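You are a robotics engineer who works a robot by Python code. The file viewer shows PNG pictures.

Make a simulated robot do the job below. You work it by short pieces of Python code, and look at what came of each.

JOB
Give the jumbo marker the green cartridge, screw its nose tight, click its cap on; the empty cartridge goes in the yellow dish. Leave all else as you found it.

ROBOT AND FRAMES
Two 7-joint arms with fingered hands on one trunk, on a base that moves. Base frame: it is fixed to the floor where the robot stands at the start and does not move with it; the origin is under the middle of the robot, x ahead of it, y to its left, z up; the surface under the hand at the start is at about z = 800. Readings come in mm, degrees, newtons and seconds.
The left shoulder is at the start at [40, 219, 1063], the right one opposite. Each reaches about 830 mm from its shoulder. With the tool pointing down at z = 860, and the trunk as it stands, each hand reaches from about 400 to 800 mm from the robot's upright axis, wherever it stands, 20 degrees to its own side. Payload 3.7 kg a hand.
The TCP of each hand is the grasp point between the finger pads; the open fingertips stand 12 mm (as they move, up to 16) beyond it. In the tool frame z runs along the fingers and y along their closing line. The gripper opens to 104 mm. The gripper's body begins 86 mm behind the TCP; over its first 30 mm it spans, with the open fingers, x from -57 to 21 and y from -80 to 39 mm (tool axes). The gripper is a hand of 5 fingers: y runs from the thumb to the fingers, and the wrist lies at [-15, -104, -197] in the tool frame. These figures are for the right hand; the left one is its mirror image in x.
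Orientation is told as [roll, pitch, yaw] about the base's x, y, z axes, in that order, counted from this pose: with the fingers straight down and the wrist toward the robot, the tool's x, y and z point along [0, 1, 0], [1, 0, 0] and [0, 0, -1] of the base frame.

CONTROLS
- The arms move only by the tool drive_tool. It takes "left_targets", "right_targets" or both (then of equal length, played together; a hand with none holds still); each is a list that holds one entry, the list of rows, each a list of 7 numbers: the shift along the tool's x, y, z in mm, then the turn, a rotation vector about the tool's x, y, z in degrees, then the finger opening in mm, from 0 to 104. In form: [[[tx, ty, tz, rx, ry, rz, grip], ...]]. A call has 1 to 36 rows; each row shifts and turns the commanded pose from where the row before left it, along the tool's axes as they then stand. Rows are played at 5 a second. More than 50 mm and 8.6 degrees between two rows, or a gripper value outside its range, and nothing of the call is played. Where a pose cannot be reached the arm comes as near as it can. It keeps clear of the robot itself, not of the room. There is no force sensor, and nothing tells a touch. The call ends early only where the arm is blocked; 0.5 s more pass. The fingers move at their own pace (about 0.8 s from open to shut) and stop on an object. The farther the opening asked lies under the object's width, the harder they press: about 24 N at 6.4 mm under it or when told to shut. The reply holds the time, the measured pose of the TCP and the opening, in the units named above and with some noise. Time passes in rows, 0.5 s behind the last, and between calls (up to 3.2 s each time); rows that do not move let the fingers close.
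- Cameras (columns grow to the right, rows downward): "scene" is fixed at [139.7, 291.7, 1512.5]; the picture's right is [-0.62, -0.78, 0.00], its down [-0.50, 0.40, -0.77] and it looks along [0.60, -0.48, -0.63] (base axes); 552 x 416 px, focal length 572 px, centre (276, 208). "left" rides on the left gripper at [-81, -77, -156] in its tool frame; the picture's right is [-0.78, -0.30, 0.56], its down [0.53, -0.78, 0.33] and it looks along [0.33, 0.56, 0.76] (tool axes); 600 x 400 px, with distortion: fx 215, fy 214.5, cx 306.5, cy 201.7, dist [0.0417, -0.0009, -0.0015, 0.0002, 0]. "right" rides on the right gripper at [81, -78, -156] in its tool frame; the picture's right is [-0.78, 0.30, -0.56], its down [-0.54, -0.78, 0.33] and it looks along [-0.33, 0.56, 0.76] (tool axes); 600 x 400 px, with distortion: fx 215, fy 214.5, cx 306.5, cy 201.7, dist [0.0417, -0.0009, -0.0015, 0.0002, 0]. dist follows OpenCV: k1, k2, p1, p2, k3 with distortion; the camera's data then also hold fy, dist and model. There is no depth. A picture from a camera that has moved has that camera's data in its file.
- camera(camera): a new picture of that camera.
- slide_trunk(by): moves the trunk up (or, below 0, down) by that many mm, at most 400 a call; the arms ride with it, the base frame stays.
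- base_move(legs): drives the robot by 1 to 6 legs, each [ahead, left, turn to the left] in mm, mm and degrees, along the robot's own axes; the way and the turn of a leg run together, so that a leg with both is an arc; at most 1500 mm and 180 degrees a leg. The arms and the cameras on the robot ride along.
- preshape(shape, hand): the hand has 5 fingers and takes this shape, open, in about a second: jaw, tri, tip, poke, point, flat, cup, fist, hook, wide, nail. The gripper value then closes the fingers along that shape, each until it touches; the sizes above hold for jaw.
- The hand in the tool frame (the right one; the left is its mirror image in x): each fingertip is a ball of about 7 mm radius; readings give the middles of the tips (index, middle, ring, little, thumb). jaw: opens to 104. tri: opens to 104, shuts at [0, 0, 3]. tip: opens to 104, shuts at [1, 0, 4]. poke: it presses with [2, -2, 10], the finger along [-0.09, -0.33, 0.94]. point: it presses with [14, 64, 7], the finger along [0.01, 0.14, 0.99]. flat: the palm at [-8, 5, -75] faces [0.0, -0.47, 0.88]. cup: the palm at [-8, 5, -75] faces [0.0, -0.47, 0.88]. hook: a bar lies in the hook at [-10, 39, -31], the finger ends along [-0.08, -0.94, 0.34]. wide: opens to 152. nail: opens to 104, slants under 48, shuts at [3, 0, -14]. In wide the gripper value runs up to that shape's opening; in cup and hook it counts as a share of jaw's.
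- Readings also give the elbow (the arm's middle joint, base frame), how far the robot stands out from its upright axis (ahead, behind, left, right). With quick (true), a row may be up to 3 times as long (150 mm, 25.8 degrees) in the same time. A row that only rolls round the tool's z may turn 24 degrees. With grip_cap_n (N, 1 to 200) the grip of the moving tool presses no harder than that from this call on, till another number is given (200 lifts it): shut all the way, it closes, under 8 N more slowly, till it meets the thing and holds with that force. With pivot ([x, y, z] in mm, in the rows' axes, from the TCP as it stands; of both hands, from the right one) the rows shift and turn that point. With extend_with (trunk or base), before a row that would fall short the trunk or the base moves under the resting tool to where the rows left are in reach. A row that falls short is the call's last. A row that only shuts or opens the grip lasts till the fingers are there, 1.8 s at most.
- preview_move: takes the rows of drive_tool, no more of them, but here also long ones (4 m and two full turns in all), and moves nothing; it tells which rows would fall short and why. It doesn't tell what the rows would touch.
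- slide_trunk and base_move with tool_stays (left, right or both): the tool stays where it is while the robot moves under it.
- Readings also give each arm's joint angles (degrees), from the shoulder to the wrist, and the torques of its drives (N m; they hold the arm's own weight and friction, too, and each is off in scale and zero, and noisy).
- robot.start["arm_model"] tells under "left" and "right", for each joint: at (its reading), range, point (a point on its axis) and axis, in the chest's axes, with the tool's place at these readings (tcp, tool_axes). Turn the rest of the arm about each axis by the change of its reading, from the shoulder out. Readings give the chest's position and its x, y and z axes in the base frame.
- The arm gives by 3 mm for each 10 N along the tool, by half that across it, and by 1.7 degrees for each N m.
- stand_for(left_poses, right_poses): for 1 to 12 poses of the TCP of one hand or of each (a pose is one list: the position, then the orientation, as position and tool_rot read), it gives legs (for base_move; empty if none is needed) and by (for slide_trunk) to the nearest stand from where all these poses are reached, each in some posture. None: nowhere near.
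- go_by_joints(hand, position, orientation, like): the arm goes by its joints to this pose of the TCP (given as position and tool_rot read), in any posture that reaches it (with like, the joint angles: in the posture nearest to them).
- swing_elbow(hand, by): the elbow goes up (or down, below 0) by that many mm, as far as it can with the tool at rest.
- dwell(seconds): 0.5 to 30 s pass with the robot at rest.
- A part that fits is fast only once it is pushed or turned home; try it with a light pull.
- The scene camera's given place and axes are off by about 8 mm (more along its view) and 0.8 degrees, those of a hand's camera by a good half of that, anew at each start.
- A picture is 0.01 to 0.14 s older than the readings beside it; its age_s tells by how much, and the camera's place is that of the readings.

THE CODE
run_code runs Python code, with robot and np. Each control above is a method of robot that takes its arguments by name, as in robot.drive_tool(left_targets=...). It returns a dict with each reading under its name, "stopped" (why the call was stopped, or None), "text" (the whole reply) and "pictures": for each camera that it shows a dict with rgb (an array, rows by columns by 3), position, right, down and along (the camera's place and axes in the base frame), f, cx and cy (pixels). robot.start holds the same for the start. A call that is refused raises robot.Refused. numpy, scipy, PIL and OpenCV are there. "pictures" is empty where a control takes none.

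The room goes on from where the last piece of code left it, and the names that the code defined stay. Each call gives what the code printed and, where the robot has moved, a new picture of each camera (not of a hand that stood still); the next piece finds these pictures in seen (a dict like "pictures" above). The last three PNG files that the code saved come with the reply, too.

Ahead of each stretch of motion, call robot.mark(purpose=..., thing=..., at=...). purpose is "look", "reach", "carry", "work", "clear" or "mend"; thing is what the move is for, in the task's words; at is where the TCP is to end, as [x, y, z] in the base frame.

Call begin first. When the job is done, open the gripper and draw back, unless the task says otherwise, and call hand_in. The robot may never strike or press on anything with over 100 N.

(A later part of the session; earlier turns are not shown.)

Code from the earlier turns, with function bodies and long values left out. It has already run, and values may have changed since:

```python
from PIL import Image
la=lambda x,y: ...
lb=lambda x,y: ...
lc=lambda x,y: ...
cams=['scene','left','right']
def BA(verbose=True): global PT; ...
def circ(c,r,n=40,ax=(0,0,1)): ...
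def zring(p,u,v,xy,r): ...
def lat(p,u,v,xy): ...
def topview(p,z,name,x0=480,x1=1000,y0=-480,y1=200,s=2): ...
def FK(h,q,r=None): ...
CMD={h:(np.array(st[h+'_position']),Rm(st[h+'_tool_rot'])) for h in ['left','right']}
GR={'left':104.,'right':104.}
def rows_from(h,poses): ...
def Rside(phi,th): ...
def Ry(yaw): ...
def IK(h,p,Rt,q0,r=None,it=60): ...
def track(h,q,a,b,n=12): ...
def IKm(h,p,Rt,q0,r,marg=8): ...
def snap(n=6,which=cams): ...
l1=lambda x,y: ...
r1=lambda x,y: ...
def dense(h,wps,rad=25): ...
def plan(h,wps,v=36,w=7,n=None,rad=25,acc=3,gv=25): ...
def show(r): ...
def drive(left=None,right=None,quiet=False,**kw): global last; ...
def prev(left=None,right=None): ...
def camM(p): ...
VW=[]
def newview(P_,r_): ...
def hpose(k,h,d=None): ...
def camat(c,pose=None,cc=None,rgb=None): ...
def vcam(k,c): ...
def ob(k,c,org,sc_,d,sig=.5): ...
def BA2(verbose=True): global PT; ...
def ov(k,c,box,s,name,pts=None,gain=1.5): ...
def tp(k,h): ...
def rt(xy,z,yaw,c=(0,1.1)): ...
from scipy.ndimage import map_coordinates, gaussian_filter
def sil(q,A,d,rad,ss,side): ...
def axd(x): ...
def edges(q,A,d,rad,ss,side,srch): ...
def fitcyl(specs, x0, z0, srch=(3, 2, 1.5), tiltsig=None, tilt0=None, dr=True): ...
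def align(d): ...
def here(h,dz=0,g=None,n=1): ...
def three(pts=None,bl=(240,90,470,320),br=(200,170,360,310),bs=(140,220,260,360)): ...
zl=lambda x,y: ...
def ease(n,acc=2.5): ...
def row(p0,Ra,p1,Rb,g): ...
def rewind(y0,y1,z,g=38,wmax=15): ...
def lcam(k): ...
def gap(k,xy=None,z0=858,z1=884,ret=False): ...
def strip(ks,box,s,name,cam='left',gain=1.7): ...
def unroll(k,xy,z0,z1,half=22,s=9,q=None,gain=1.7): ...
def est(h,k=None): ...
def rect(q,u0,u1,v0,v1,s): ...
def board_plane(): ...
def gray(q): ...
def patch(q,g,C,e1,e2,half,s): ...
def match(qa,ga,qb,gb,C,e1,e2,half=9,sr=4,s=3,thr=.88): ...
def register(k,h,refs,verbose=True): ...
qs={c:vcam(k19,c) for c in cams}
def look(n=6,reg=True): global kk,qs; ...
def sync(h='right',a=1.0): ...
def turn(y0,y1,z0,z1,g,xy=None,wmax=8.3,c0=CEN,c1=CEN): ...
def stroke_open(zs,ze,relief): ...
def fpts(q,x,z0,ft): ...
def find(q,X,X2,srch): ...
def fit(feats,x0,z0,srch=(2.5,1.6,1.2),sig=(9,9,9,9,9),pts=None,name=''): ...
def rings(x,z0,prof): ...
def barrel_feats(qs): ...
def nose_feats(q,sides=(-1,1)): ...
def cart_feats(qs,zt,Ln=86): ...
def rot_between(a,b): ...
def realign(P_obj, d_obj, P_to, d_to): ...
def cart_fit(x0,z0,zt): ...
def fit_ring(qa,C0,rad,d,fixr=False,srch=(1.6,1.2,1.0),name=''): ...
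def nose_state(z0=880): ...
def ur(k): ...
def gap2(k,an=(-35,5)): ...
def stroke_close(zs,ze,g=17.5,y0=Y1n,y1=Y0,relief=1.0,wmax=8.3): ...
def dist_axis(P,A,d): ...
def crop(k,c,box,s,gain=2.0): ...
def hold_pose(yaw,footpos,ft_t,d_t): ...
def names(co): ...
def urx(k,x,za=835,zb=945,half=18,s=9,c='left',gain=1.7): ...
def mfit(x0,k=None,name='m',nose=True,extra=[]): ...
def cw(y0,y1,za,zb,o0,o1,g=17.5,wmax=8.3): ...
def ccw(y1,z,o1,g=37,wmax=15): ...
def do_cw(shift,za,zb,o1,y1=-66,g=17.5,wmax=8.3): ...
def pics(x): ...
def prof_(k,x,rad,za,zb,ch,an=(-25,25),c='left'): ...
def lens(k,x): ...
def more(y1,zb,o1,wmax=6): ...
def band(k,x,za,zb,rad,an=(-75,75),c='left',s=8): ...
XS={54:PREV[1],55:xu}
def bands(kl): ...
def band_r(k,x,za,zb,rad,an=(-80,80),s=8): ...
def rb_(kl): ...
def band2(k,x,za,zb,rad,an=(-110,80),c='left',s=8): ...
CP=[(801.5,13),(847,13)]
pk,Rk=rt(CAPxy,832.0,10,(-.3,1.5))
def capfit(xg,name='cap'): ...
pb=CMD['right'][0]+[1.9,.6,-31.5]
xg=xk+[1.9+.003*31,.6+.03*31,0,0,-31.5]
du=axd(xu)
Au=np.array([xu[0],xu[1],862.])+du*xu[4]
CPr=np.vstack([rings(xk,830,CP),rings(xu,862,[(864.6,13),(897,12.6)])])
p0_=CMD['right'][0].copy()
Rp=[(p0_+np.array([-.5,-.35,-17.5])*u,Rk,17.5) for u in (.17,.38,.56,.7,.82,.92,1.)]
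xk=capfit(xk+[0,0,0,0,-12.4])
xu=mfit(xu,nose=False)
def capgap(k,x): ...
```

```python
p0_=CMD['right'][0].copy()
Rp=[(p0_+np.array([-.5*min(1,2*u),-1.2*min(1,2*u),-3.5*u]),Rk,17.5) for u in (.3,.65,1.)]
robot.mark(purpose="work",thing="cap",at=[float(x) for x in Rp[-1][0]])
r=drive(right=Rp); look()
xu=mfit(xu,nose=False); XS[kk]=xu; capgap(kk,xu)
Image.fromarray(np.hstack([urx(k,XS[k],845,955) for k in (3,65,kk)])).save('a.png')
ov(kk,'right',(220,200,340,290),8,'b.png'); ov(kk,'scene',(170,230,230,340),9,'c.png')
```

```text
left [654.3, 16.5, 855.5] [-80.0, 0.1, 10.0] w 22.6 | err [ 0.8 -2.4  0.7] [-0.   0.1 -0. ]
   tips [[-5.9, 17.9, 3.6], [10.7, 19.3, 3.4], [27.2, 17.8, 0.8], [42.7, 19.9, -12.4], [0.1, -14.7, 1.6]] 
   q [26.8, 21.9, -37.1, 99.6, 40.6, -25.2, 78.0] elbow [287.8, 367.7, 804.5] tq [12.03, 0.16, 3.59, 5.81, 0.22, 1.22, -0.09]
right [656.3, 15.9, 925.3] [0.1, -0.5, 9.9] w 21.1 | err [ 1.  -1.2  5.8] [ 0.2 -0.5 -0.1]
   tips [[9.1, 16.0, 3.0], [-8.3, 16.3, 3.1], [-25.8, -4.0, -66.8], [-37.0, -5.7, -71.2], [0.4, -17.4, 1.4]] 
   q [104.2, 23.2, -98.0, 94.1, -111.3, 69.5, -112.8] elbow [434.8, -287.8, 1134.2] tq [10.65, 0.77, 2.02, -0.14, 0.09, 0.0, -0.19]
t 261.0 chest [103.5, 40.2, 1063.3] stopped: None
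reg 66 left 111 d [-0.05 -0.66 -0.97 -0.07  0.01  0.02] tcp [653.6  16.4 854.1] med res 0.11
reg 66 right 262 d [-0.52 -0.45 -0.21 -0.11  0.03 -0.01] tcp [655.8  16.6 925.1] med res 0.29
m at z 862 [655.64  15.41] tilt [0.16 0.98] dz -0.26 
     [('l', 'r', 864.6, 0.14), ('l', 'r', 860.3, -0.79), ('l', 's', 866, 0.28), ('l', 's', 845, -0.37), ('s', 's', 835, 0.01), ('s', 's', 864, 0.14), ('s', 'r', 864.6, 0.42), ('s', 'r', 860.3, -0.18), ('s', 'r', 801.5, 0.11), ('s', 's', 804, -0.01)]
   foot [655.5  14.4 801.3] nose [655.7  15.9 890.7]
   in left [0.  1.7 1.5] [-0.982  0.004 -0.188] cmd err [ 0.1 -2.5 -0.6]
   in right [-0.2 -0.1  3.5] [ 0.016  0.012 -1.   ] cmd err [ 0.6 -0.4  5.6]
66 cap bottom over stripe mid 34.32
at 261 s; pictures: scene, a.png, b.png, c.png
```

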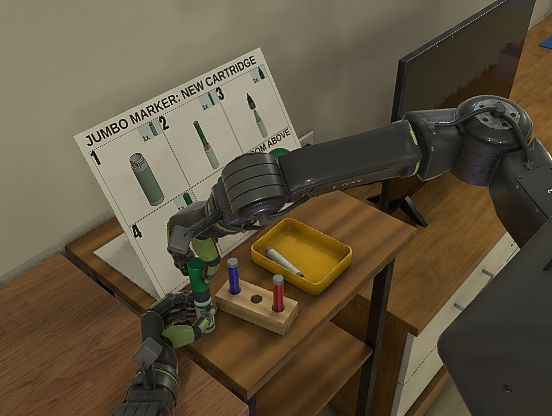

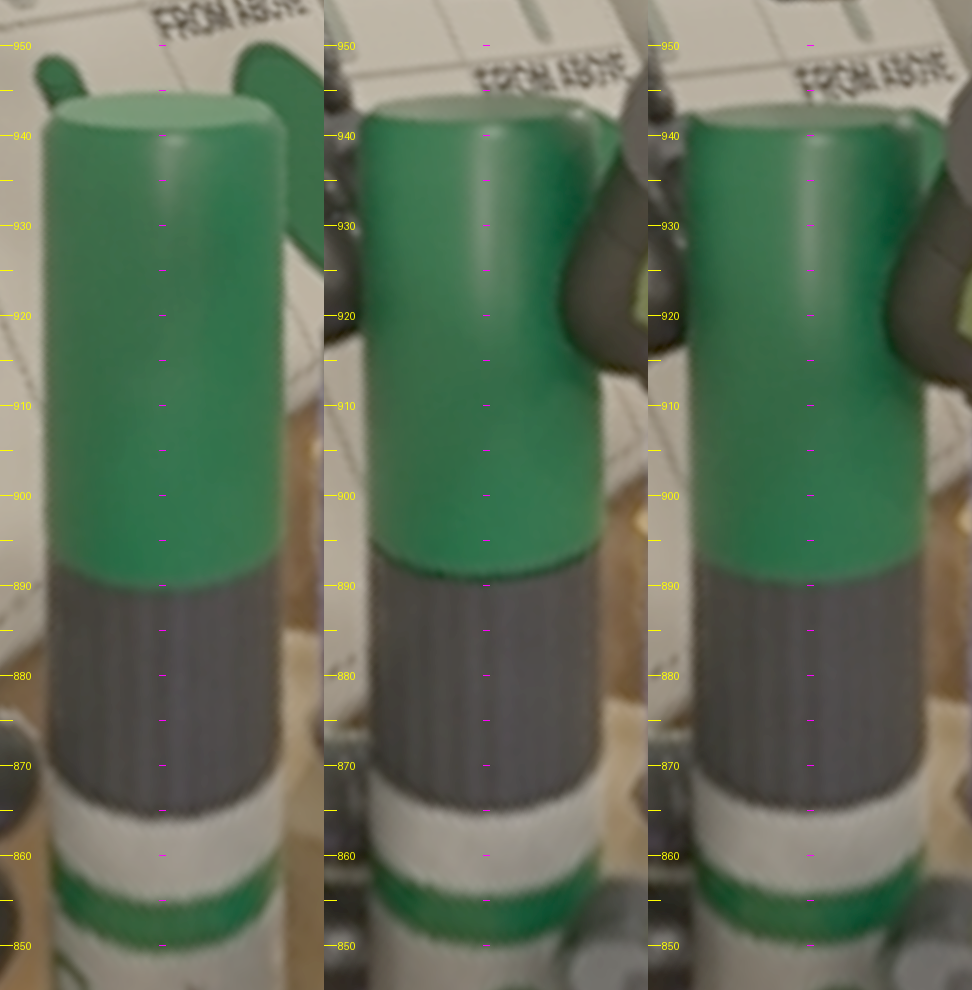

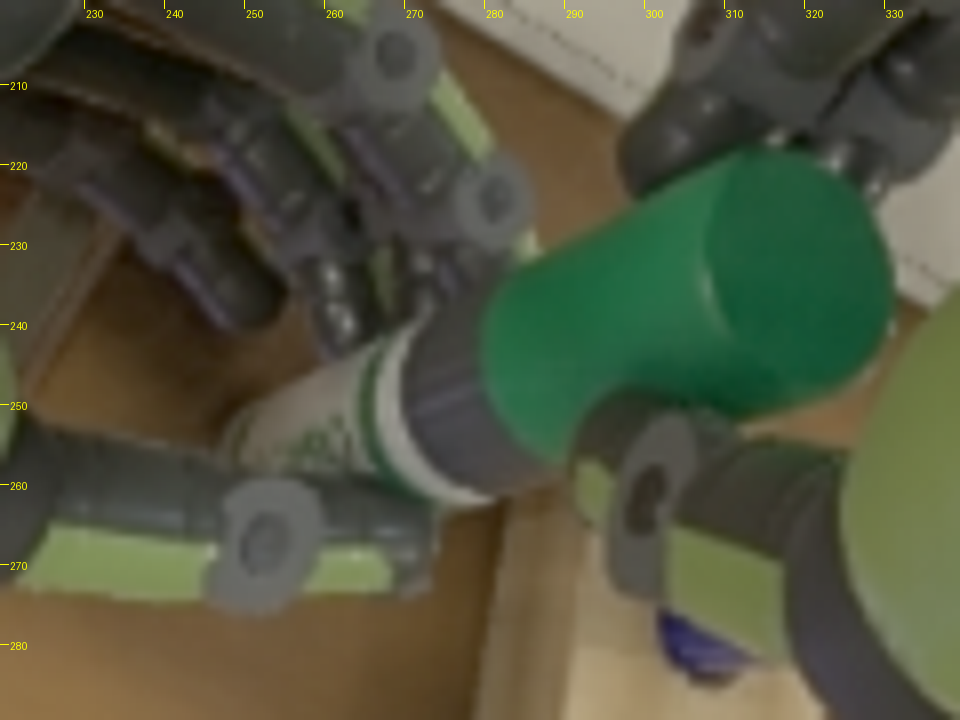

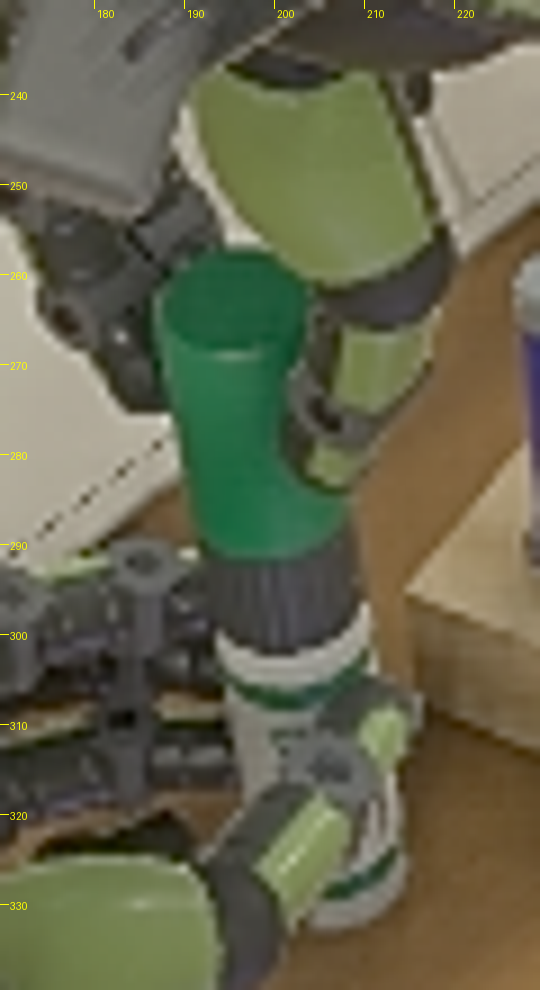

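```python
p0_=CMD['right'][0].copy()
Rp=[(np.r_[p0_[:2]+[.5*u,.2*u],p0_[2]+(928.6-p0_[2])*u],Rk,17.5) for u in (.3,.62,.85,1.)]
robot.mark(purpose="work",thing="cap",at=[float(x) for x in Rp[-1][0]])
r=drive(right=Rp); look()
xu=mfit(xu,nose=False); XS[kk]=xu; capgap(kk,xu)
Image.fromarray(np.hstack([urx(k,XS[k],845,955) for k in (3,66,kk)])).save('a.png')
ov(kk,'scene',(170,230,230,340),9,'c.png')
```

```text
left [654.5, 16.6, 855.6] [-80.0, 0.1, 10.0] w 22.5 | err [ 1.  -2.3  0.8] [-0.   0.1 -0. ]
   tips [[-5.9, 17.9, 3.6], [10.7, 19.3, 3.4], [27.6, 17.0, 1.2], [42.7, 19.9, -12.4], [0.1, -14.7, 1.6]] 
   q [26.7, 21.9, -37.0, 99.9, 40.4, -25.3, 78.1] elbow [287.8, 367.7, 804.5] tq [10.88, -0.34, 4.3, 5.69, -0.1, 1.0, -0.06]
right [654.4, 16.1, 926.3] [0.0, 0.1, 9.9] w 20.9 | err [-1.4 -1.2 -2.3] [-0.   0.1 -0.1]
   tips [[9.1, 16.0, 3.0], [-8.3, 16.3, 3.1], [-25.8, -4.0, -66.8], [-37.0, -5.7, -71.2], [0.5, -16.5, 2.1]] 
   q [104.5, 23.1, -97.8, 94.2, -110.7, 70.0, -113.0] elbow [431.8, -286.3, 1135.7] tq [17.29, 1.96, 6.97, -0.9, -0.47, -0.29, -0.19]
t 262.1 chest [104.0, 39.0, 1063.4] stopped: None
reg 67 left 107 d [ 0.24 -0.24 -1.17 -0.08  0.02  0.02] tcp [653.8  16.5 854.2] med res 0.11
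reg 67 right 261 d [-0.12 -0.1   0.2  -0.11 -0.   -0.04] tcp [654.4  16.8 926.9] med res 0.29
m at z 862 [655.32  15.67] tilt [-0.38  1.43] dz 0.15 
     [('l', 'r', 864.6, 0.16), ('l', 'r', 860.3, -0.79), ('l', 's', 866, 0.39), ('l', 's', 845, -0.31), ('s', 's', 835, 0.11), ('s', 's', 864, 0.45), ('s', 'r', 864.6, 0.39), ('s', 'r', 860.3, -0.12), ('s', 'r', 801.5, 0.1), ('s', 's', 804, 0.03)]
   foot [655.7  14.2 801.7] nose [655.1  16.4 891.1]
   in left [0.  1.3 1.3] [-0.98  -0.004 -0.197] cmd err [ 0.3 -2.4 -0.5]
   in right [0.3 0.5 3.5] [ 0.024 -0.004 -1.   ] cmd err [-1.3 -0.4 -1.7]
67 cap bottom over stripe mid 34.27
at 262 s; pictures: scene, a.png, c.png
```

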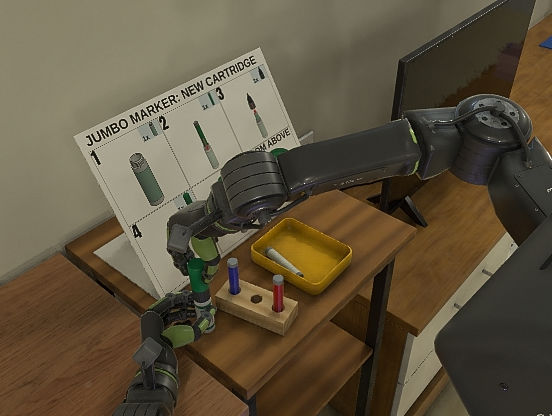

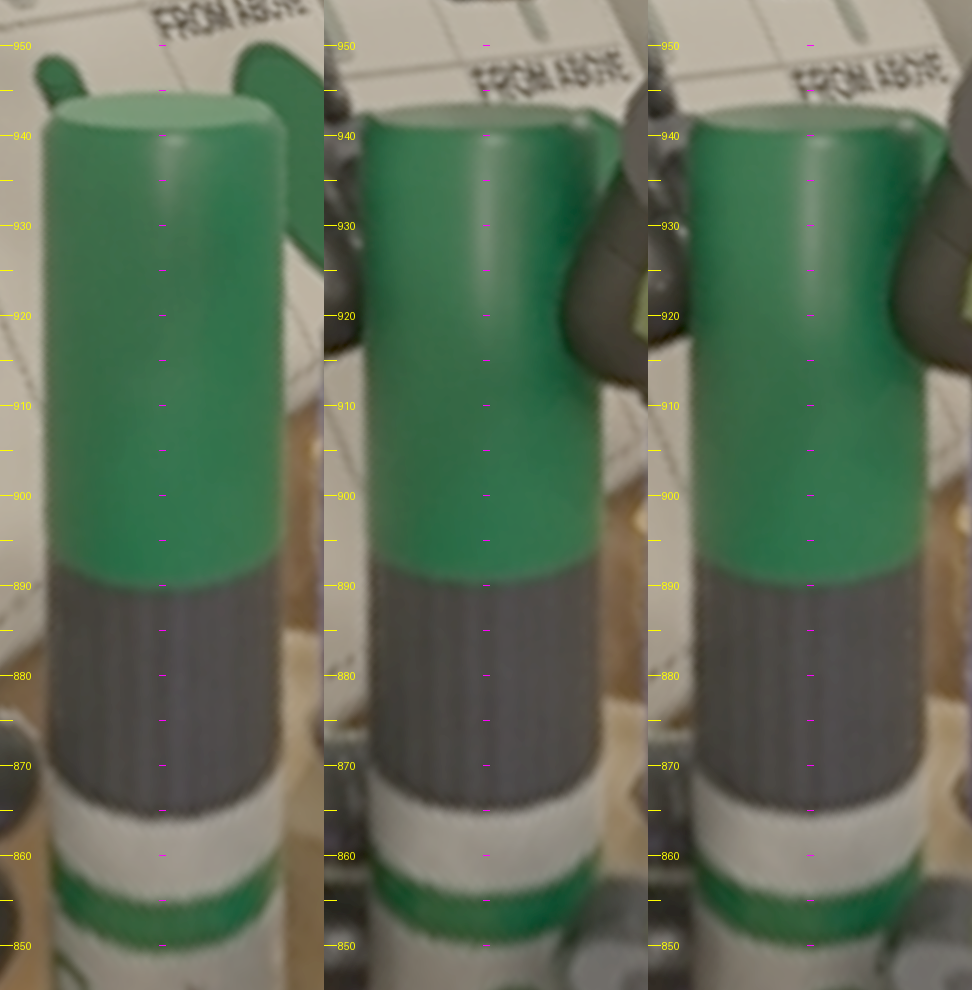

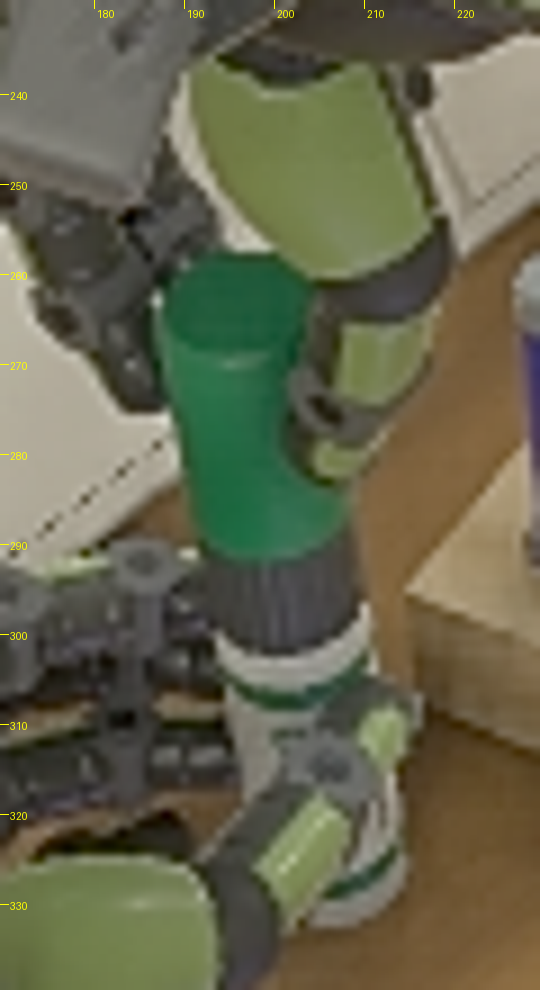

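```python
Rp=here('right',0.8)+here('right',1.6)
robot.mark(purpose="work",thing="cap",at=[float(x) for x in Rp[-1][0]])
r=drive(right=Rp); look()
xu=mfit(xu,nose=False); XS[kk]=xu; capgap(kk,xu)
Image.fromarray(np.hstack([urx(k,XS[k],845,955) for k in (3,67,kk)])).save('a.png')
```

```text
left [653.4, 16.6, 855.1] [-80.1, 0.1, 10.1] w 22.6 | err [-0.1 -2.3  0.3] [-0.1  0.1  0.1]
   tips [[-5.9, 17.9, 3.6], [10.7, 19.3, 3.4], [27.6, 17.0, 1.2], [42.7, 19.9, -12.4], [0.1, -14.7, 1.6]] 
   q [26.7, 21.8, -36.9, 99.9, 40.4, -25.4, 78.1] elbow [287.8, 367.7, 804.5] tq [10.64, 0.3, 3.36, 4.8, -0.01, 0.55, -0.17]
right [655.8, 15.3, 927.7] [0.0, 0.1, 9.9] w 20.8 | err [ 0.  -2.  -2.5] [-0.   0.1 -0.1]
   tips [[9.1, 16.0, 3.0], [-8.3, 16.3, 3.1], [-25.8, -4.0, -66.8], [-37.0, -5.7, -71.2], [0.5, -16.5, 2.1]] 
   q [104.6, 23.0, -97.7, 93.8, -110.5, 70.1, -113.3] elbow [436.8, -286.0, 1139.5] tq [18.6, 1.47, 7.45, -0.97, -0.81, -0.44, -0.09]
t 263.0 chest [104.1, 38.9, 1063.4] stopped: None
reg 68 left 103 d [ 0.09 -0.15 -0.37 -0.05 -0.01 -0.03] tcp [653.8  16.4 855.4] med res 0.11
reg 68 right 261 d [-0.32  0.58  0.06 -0.14  0.01 -0.01] tcp [655.6  17.  928.4] med res 0.29
m at z 862 [655.5   15.53] tilt [-0.06  1.73] dz 1.59 
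     [('l', 'r', 864.6, 0.12), ('l', 'r', 860.3, -0.79), ('l', 's', 866, 0.38), ('l', 's', 845, -0.36), ('s', 's', 835, 0.11), ('s', 's', 864, 0.08), ('s', 'r', 864.6, 0.24), ('s', 'r', 860.3, -0.02), ('s', 'r', 801.5, 0.12), ('s', 's', 804, -0.13)]
   foot [655.6  13.8 803.1] nose [655.5  16.5 892.6]
   in left [0.  1.5 1.4] [-0.98   0.002 -0.199] cmd err [ 0.3 -2.5  0.6]
   in right [ 0.5 -0.1  3.5] [ 0.027  0.002 -1.   ] cmd err [-0.2 -0.3 -1.8]
68 cap bottom over stripe mid 34.35
at 263 s; pictures: scene, a.png
```

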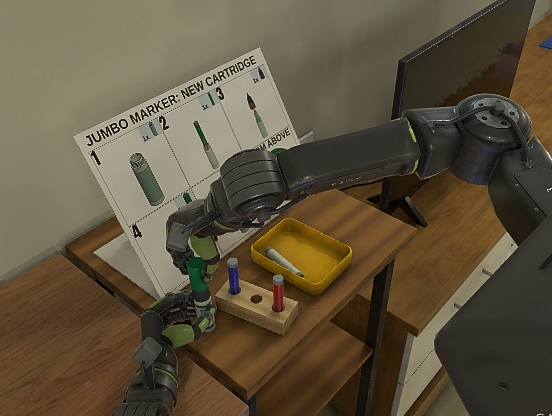

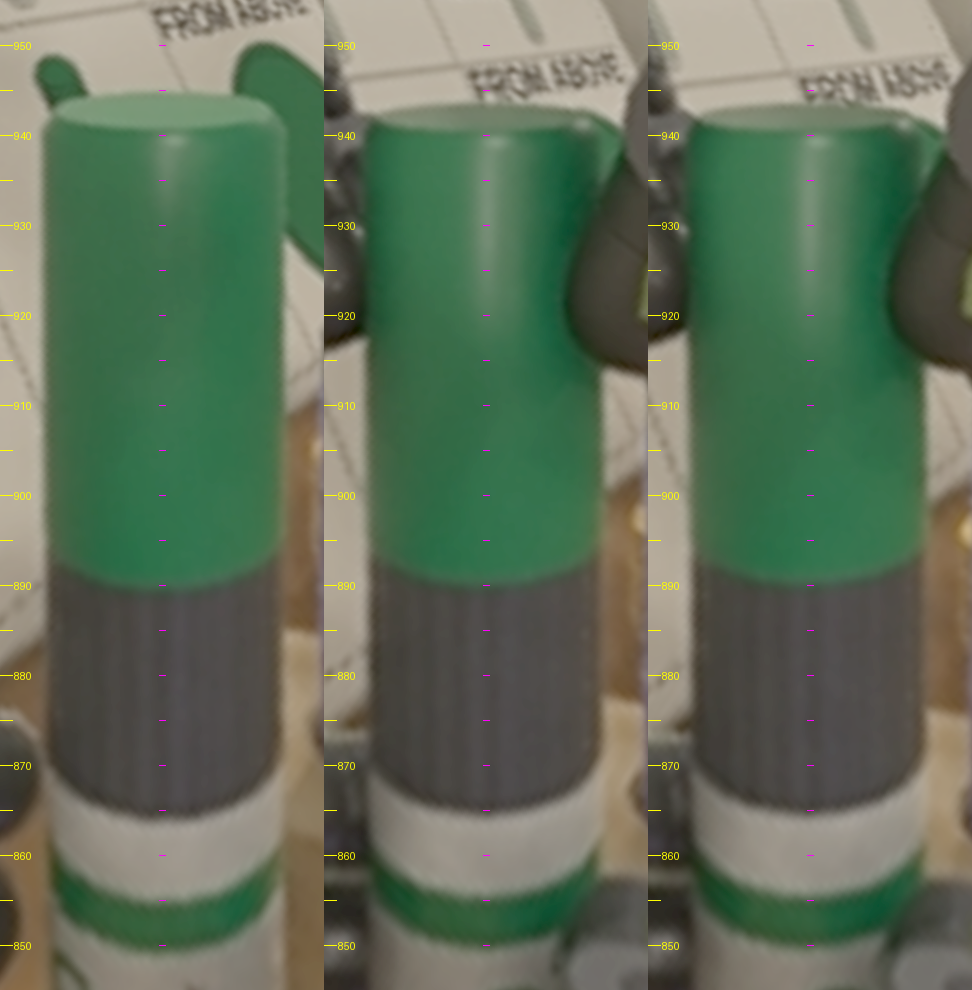

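```python
pr_=CMD['right'][0].copy(); pl_=CMD['left'][0].copy(); Rl_=CMD['left'][1]
prs=np.r_[pr_[:2]+[0,-1.2],925.3]
RR=[(pr_*(1-u)+prs*u,Rk,17.5) for u in (.35,.75,1.)]
LL=here('left',n=3)+[(pl_,Rl_,26.),(pl_,Rl_,44.)]
sv=GR['left']; GR['left']=44.
ple=pl_-Rl_[:,2]*115+[0,0,18]
LL+=plan('left',[(pl_-Rl_[:,2]*45,Rl_,60,15),(ple,Rl_,60)],v=26); GR['left']=sv
RR+=[RR[-1]]*(len(LL)-len(RR))
print(ple,[ (p_.round(0),round(g)) for p_,R_,g in LL]); ok=prev(left=LL,right=RR)
if ok:
    robot.mark(purpose="clear",thing="marker",at=[float(x) for x in ple])
    r=drive(left=LL,right=RR); look(reg=False)
    Lq,Rq,Sq=qs['left'],qs['right'],qs['scene']
    Ff=[(Sq,('sil',13,804,868,-1)),(Sq,('sil',13,804,868,1)),(Sq,('ring',13,864.6,-55,55)),(Sq,('ring',13,860.3,-55,55)),(Sq,('ring',13,801.5,-70,70)),
        (Rq,('ring',13,801.5,-70,70)),(Rq,('sil',13,803,858,1)),(Rq,('sil',13,803,858,-1)),(Rq,('ring',13,942,-180,175))]
    xf=fit(Ff,[655.5,15.4,0,.01,0],862,name='free')
    pts=rings(xf,862,[(801.5,13),(864.6,13),(896.3,13),(942,13)])
    ov(kk,'right',(220,200,340,290),8,'b.png',pts); ov(kk,'scene',(160,230,250,350),8,'c.png',pts)
```

```text
[633.85453828 130.44756743 892.7300127 ] [(array([654.,  19., 855.]), 16), (array([654.,  19., 855.]), 16), (array([654.,  19., 855.]), 16), (array([654.,  19., 855.]), 26), (array([654.,  19., 855.]), 44), (array([653.,  25., 856.]), 46), (array([650.,  38., 858.]), 51), (array([647.,  58., 862.]), 58), (array([643.,  78., 870.]), 60), (array([640.,  98., 878.]), 60), (array([636., 116., 886.]), 60), (array([635., 126., 891.]), 60), (array([634., 130., 893.]), 60)]
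every row is in reach
left [636.2, 129.7, 893.2] [-80.1, 0.2, 10.0] w 59.7 | err [ 2.3 -0.7  0.5] [-0.1  0.2  0. ]
   tips [[-6.2, 36.9, 3.2], [11.2, 36.8, 3.6], [27.6, 36.7, 0.5], [41.7, 40.1, -12.4], [-0.1, -37.9, 2.8]] 
   q [28.5, 45.7, -37.2, 108.8, 61.7, -19.5, 76.2] elbow [269.0, 477.2, 868.8] tq [10.97, 4.71, 5.93, 3.94, 0.06, 1.22, -0.15]
right [654.5, 14.4, 926.2] [0.0, 0.0, 9.9] w 20.9 | err [-1.3 -1.7  0.9] [ 0.   0.  -0.1]
   tips [[9.1, 16.0, 3.0], [-8.3, 16.3, 3.1], [-25.8, -4.0, -66.8], [-37.0, -5.7, -71.2], [0.5, -16.5, 2.1]] 
   q [105.2, 23.2, -98.9, 94.1, -110.2, 69.1, -112.9] elbow [433.1, -286.2, 1137.3] tq [15.21, 0.84, 4.88, -0.59, -0.45, -0.26, -0.13]
t 266.7 chest [104.8, 40.1, 1061.3] stopped: None
free at z 862 [656.42  14.86] tilt [0.35 1.03] dz -0.83 
     [('s', 's', 804, -0.12), ('s', 's', 804, -0.05), ('s', 'r', 864.6, 0.16), ('s', 'r', 860.3, -0.26), ('s', 'r', 801.5, 0.05), ('r', 'r', 801.5, -0.06), ('r', 's', 803, 0.01), ('r', 's', 803, 0.02), ('r', 'r', 942, 0.03)]
at 267 s; pictures: scene, left, b.png, c.png
```

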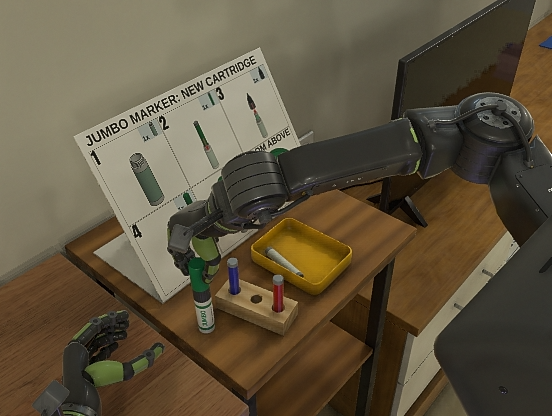

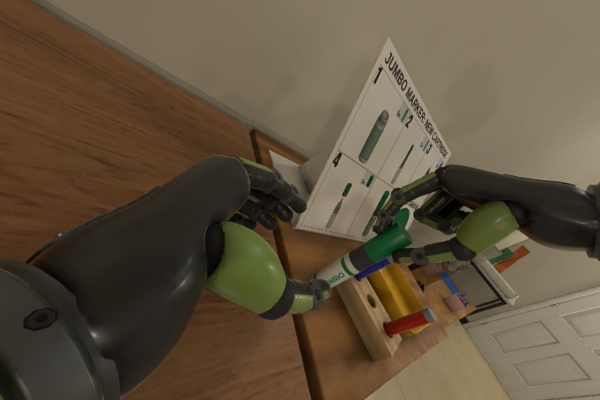

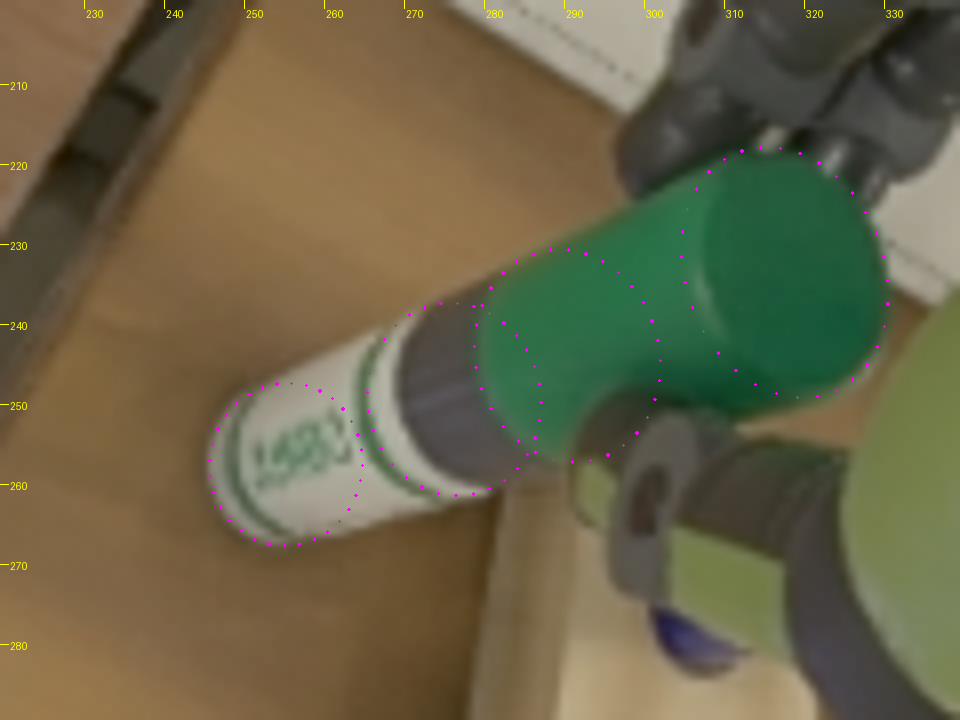

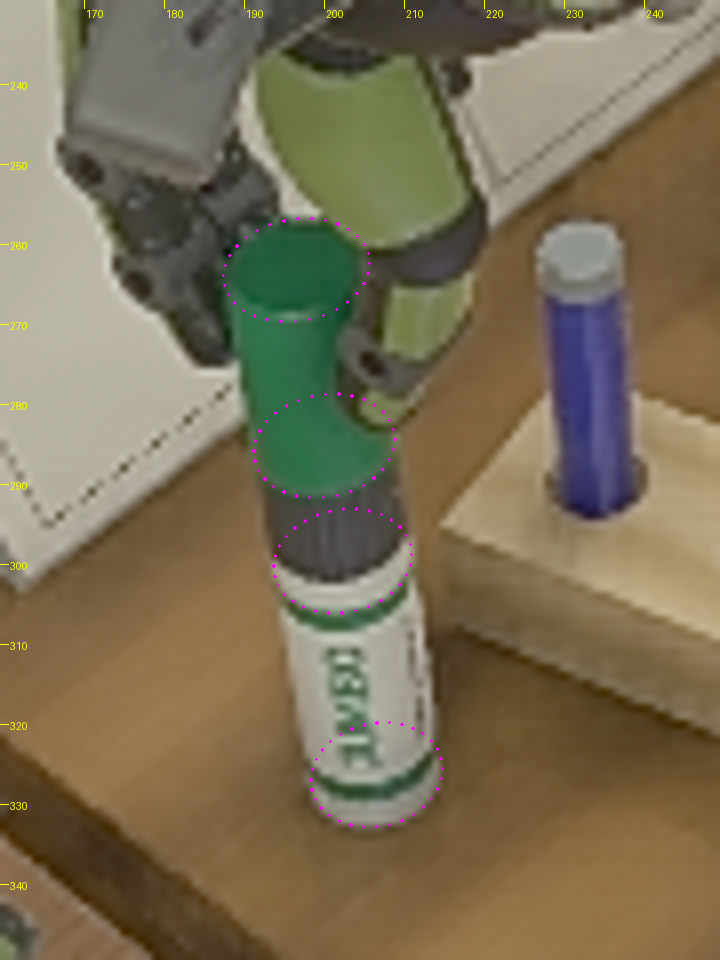

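```python
pr_=CMD['right'][0].copy()
RR=[(pr_+[.6,0,.4],Rk,26.),(pr_+[1.2,0,.8],Rk,46.)]
sv=(CMD['right'],GR['right']); CMD['right']=(RR[-1][0],Rk); GR['right']=46.
pre=np.array([570,-90,1020.])
RR+=plan('right',[(np.r_[RR[-1][0][:2],995.],Rk,58,22),(pre,Ry(5),60)],v=30); CMD['right'],GR['right']=sv
print([(p_.round(0),round(g)) for p_,R_,g in RR]); ok=prev(right=RR)
if ok:
    robot.mark(purpose="clear",thing="cap",at=[float(x) for x in pre])
    r=drive(right=RR); look(reg=False)
    ov(kk,'scene',(130,190,380,400),5,'c.png',gain=1.2); ov(kk,'left',(280,170,470,370),5,'a.png'); ov(kk,'right',(120,100,420,380),4,'b.png')
```

```text
[(array([656.,  16., 926.]), 26), (array([657.,  16., 926.]), 46), (array([657.,  16., 933.]), 47), (array([657.,  16., 950.]), 50), (array([657.,  16., 975.]), 55), (array([648.,   5., 997.]), 58), (array([ 631.,  -15., 1002.]), 59), (array([ 614.,  -36., 1007.]), 59), (array([ 597.,  -57., 1012.]), 59), (array([ 582.,  -75., 1016.]), 60), (array([ 573.,  -86., 1019.]), 60), (array([ 570.,  -90., 1020.]), 60)]
every row is in reach
left [635.8, 129.9, 893.0] [-80.1, 0.2, 10.0] w 59.7 | err [ 1.9 -0.5  0.3] [-0.1  0.2  0. ]
   tips [[-6.2, 36.9, 3.2], [11.2, 36.8, 3.6], [27.6, 36.7, 0.5], [41.7, 40.1, -12.4], [-0.1, -37.9, 2.8]] 
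   q [28.4, 45.9, -37.3, 108.8, 61.9, -19.3, 76.0] elbow [262.5, 478.3, 866.4] tq [10.44, 4.49, 6.14, 4.22, 0.08, 1.14, -0.1]
right [570.0, -93.5, 1020.9] [-0.1, 0.0, 4.9] w 58.2 | err [ 0.  -3.5  0.9] [-0.1 -0.  -0.1]
   tips [[9.2, 38.0, 3.8], [-7.7, 36.0, 2.5], [-25.0, -6.7, -54.6], [-36.3, -9.2, -60.8], [-0.1, -38.3, 2.8]] 
   q [118.4, 44.0, -93.2, 114.6, -98.6, 81.6, -112.8] elbow [357.1, -386.7, 1178.5] tq [11.98, -0.77, 5.61, -2.52, -0.77, -0.39, -0.17]
t 270.4 chest [104.6, 39.7, 1061.7] stopped: None
at 270 s; pictures: scene, right, c.png, a.png, b.png
```

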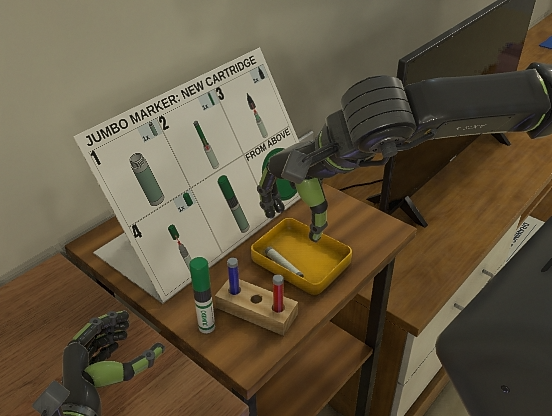

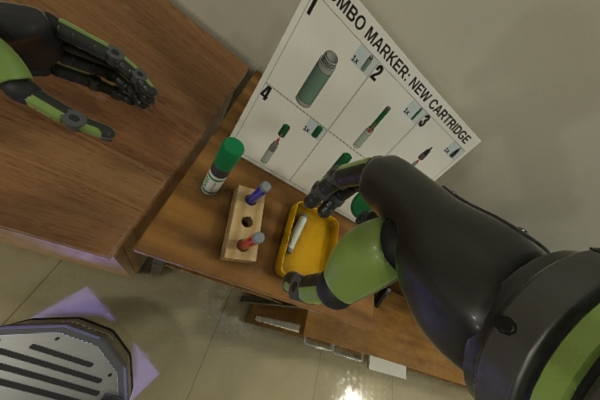

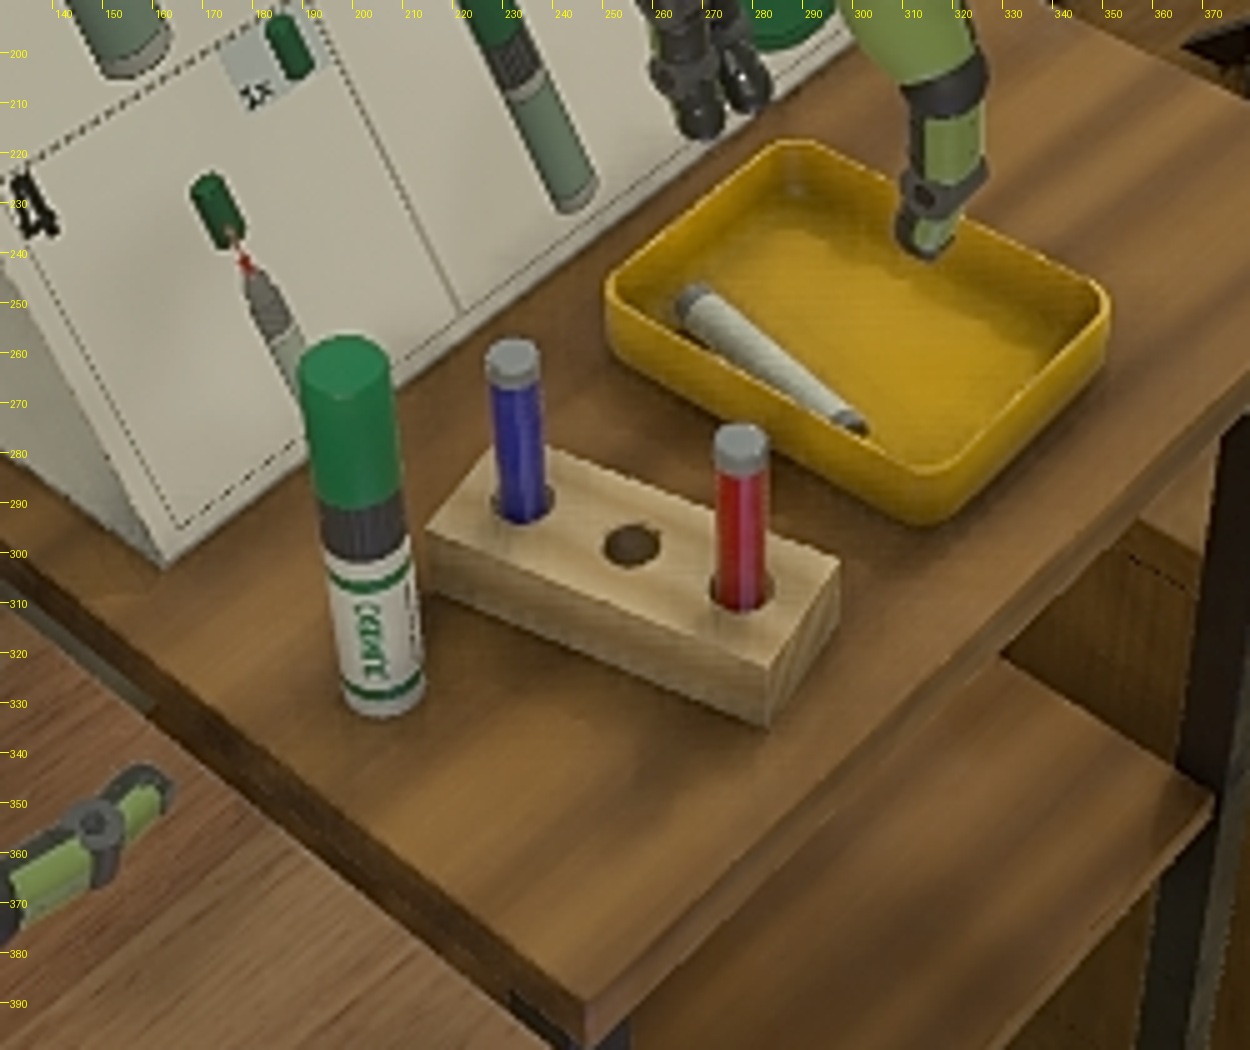

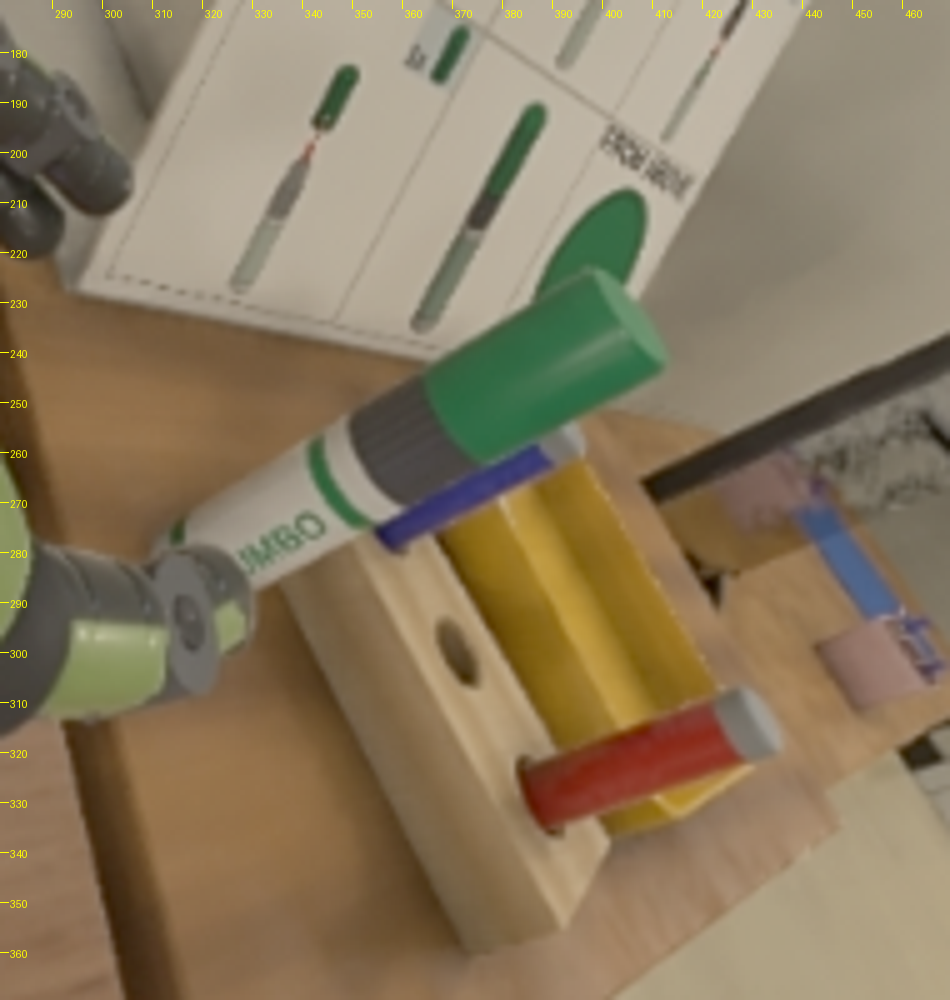

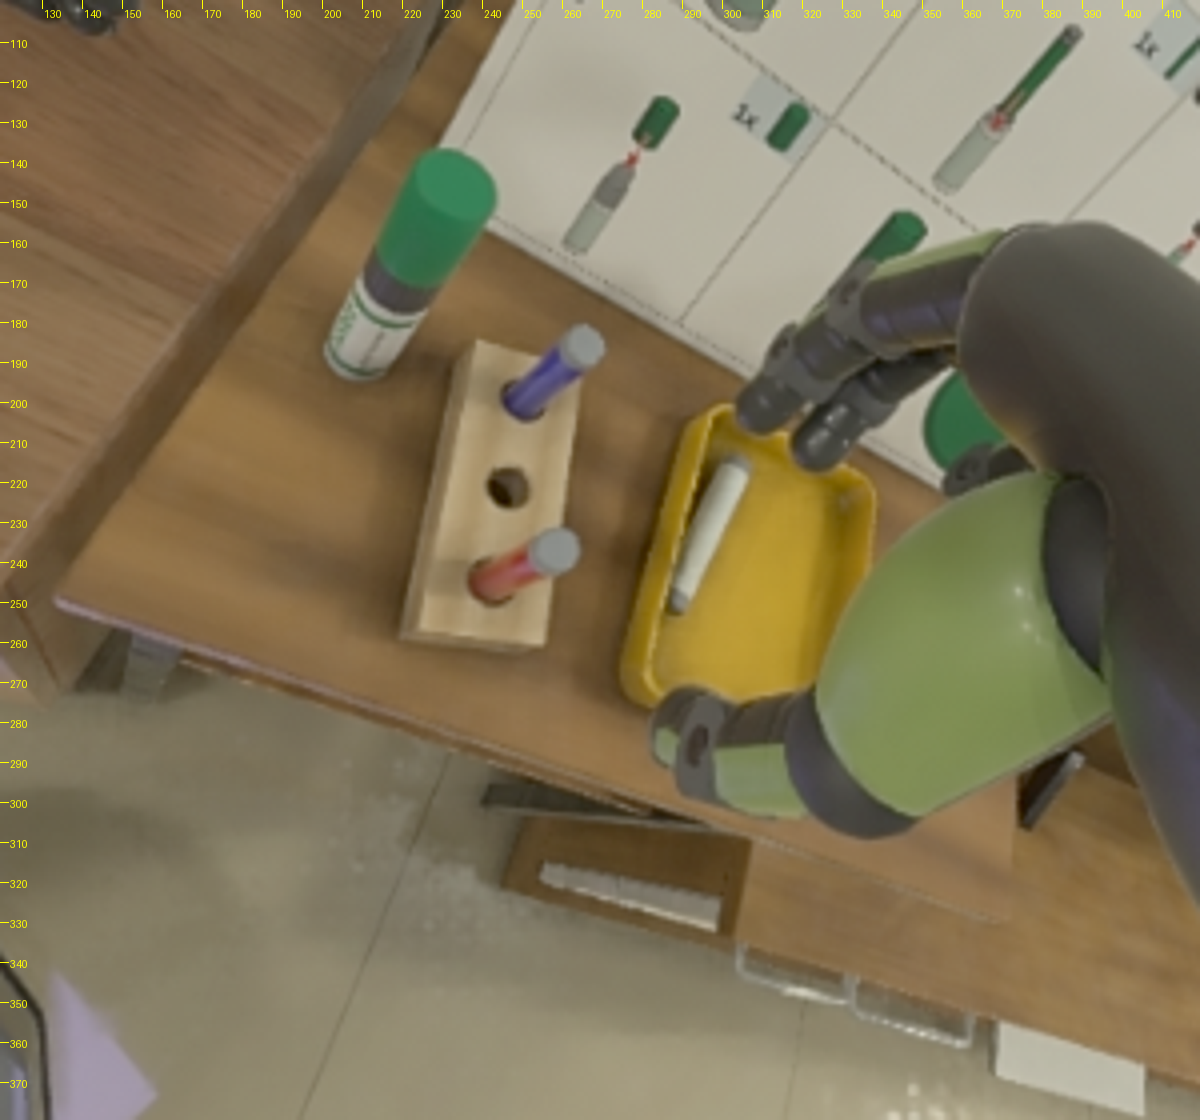

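```python
a0=robot.start['pictures']['scene']['rgb']; a1=VW[kk]['P']['scene']['rgb']
im=np.hstack([a0[30:410,50:430],a1[30:410,50:430]]); Image.fromarray(im).resize((1520,760),Image.BICUBIC).save('a.png')
Lq,Rq,Sq=qs['left'],qs['right'],qs['scene']
Ff=[(Sq,('sil',13,804,940,-1)),(Sq,('sil',13,804,940,1)),(Sq,('ring',13,864.6,-55,55)),(Sq,('ring',13,860.3,-55,55)),(Sq,('ring',13,801.5,-70,70)),
    (Rq,('ring',13,801.5,-70,70)),(Rq,('sil',13,803,940,1)),(Rq,('sil',13,803,940,-1))]
xf=fit(Ff,[656,14,0,0,0],862,name='final')
```

```text
final at z 862 [656.72  13.86] tilt [0.45 0.09] dz -1.36 
     [('s', 's', 804, -0.1), ('s', 's', 804, 0.08), ('s', 'r', 864.6, 0.02), ('s', 'r', 860.3, -0.42), ('s', 'r', 801.5, 0.11), ('r', 'r', 801.5, 0.3), ('r', 's', 803, 0.03), ('r', 's', 803, -0.04)]
at 270 s; pictures: a.png
```

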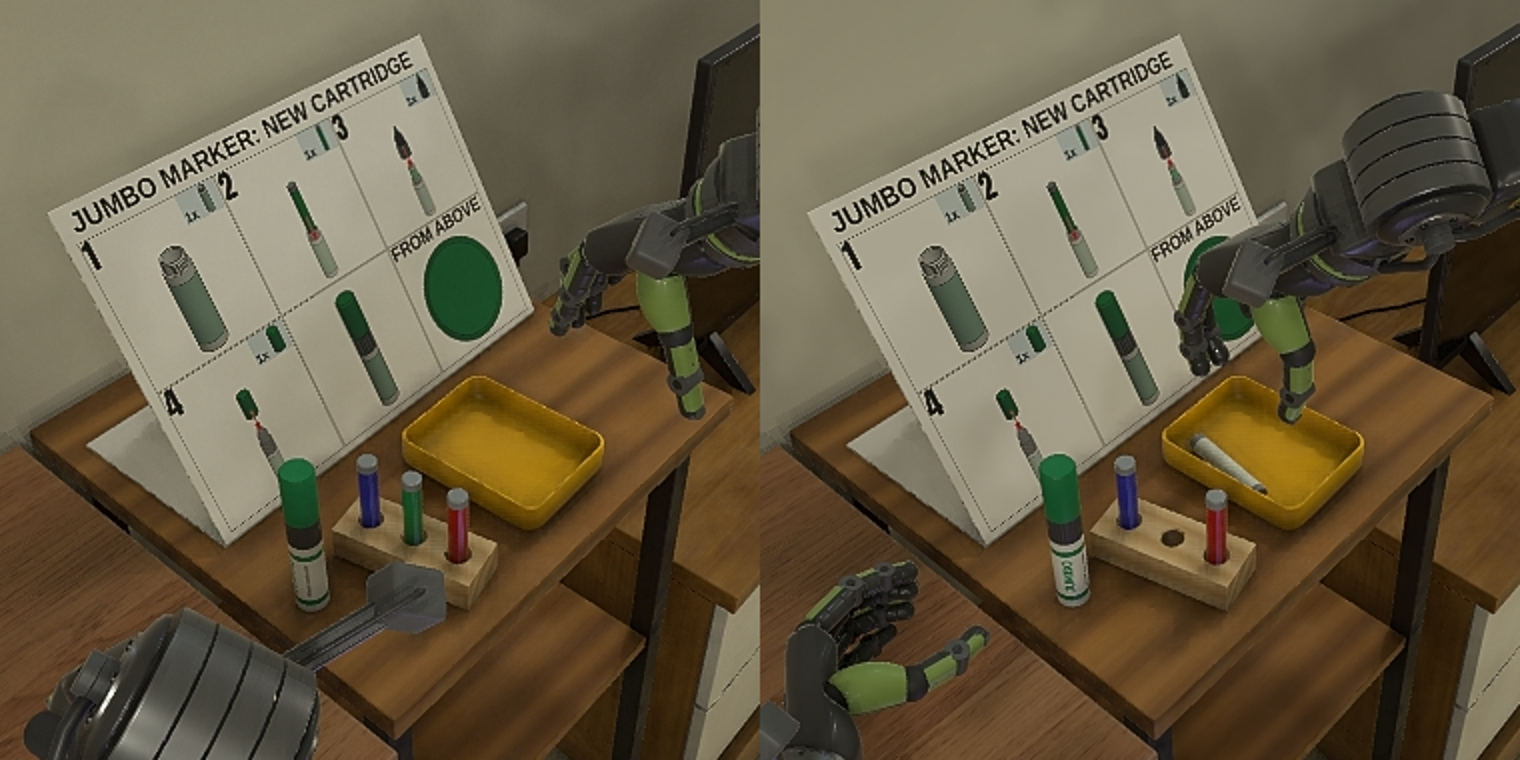

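Request:
hand_in()

```text
Handed in.
```

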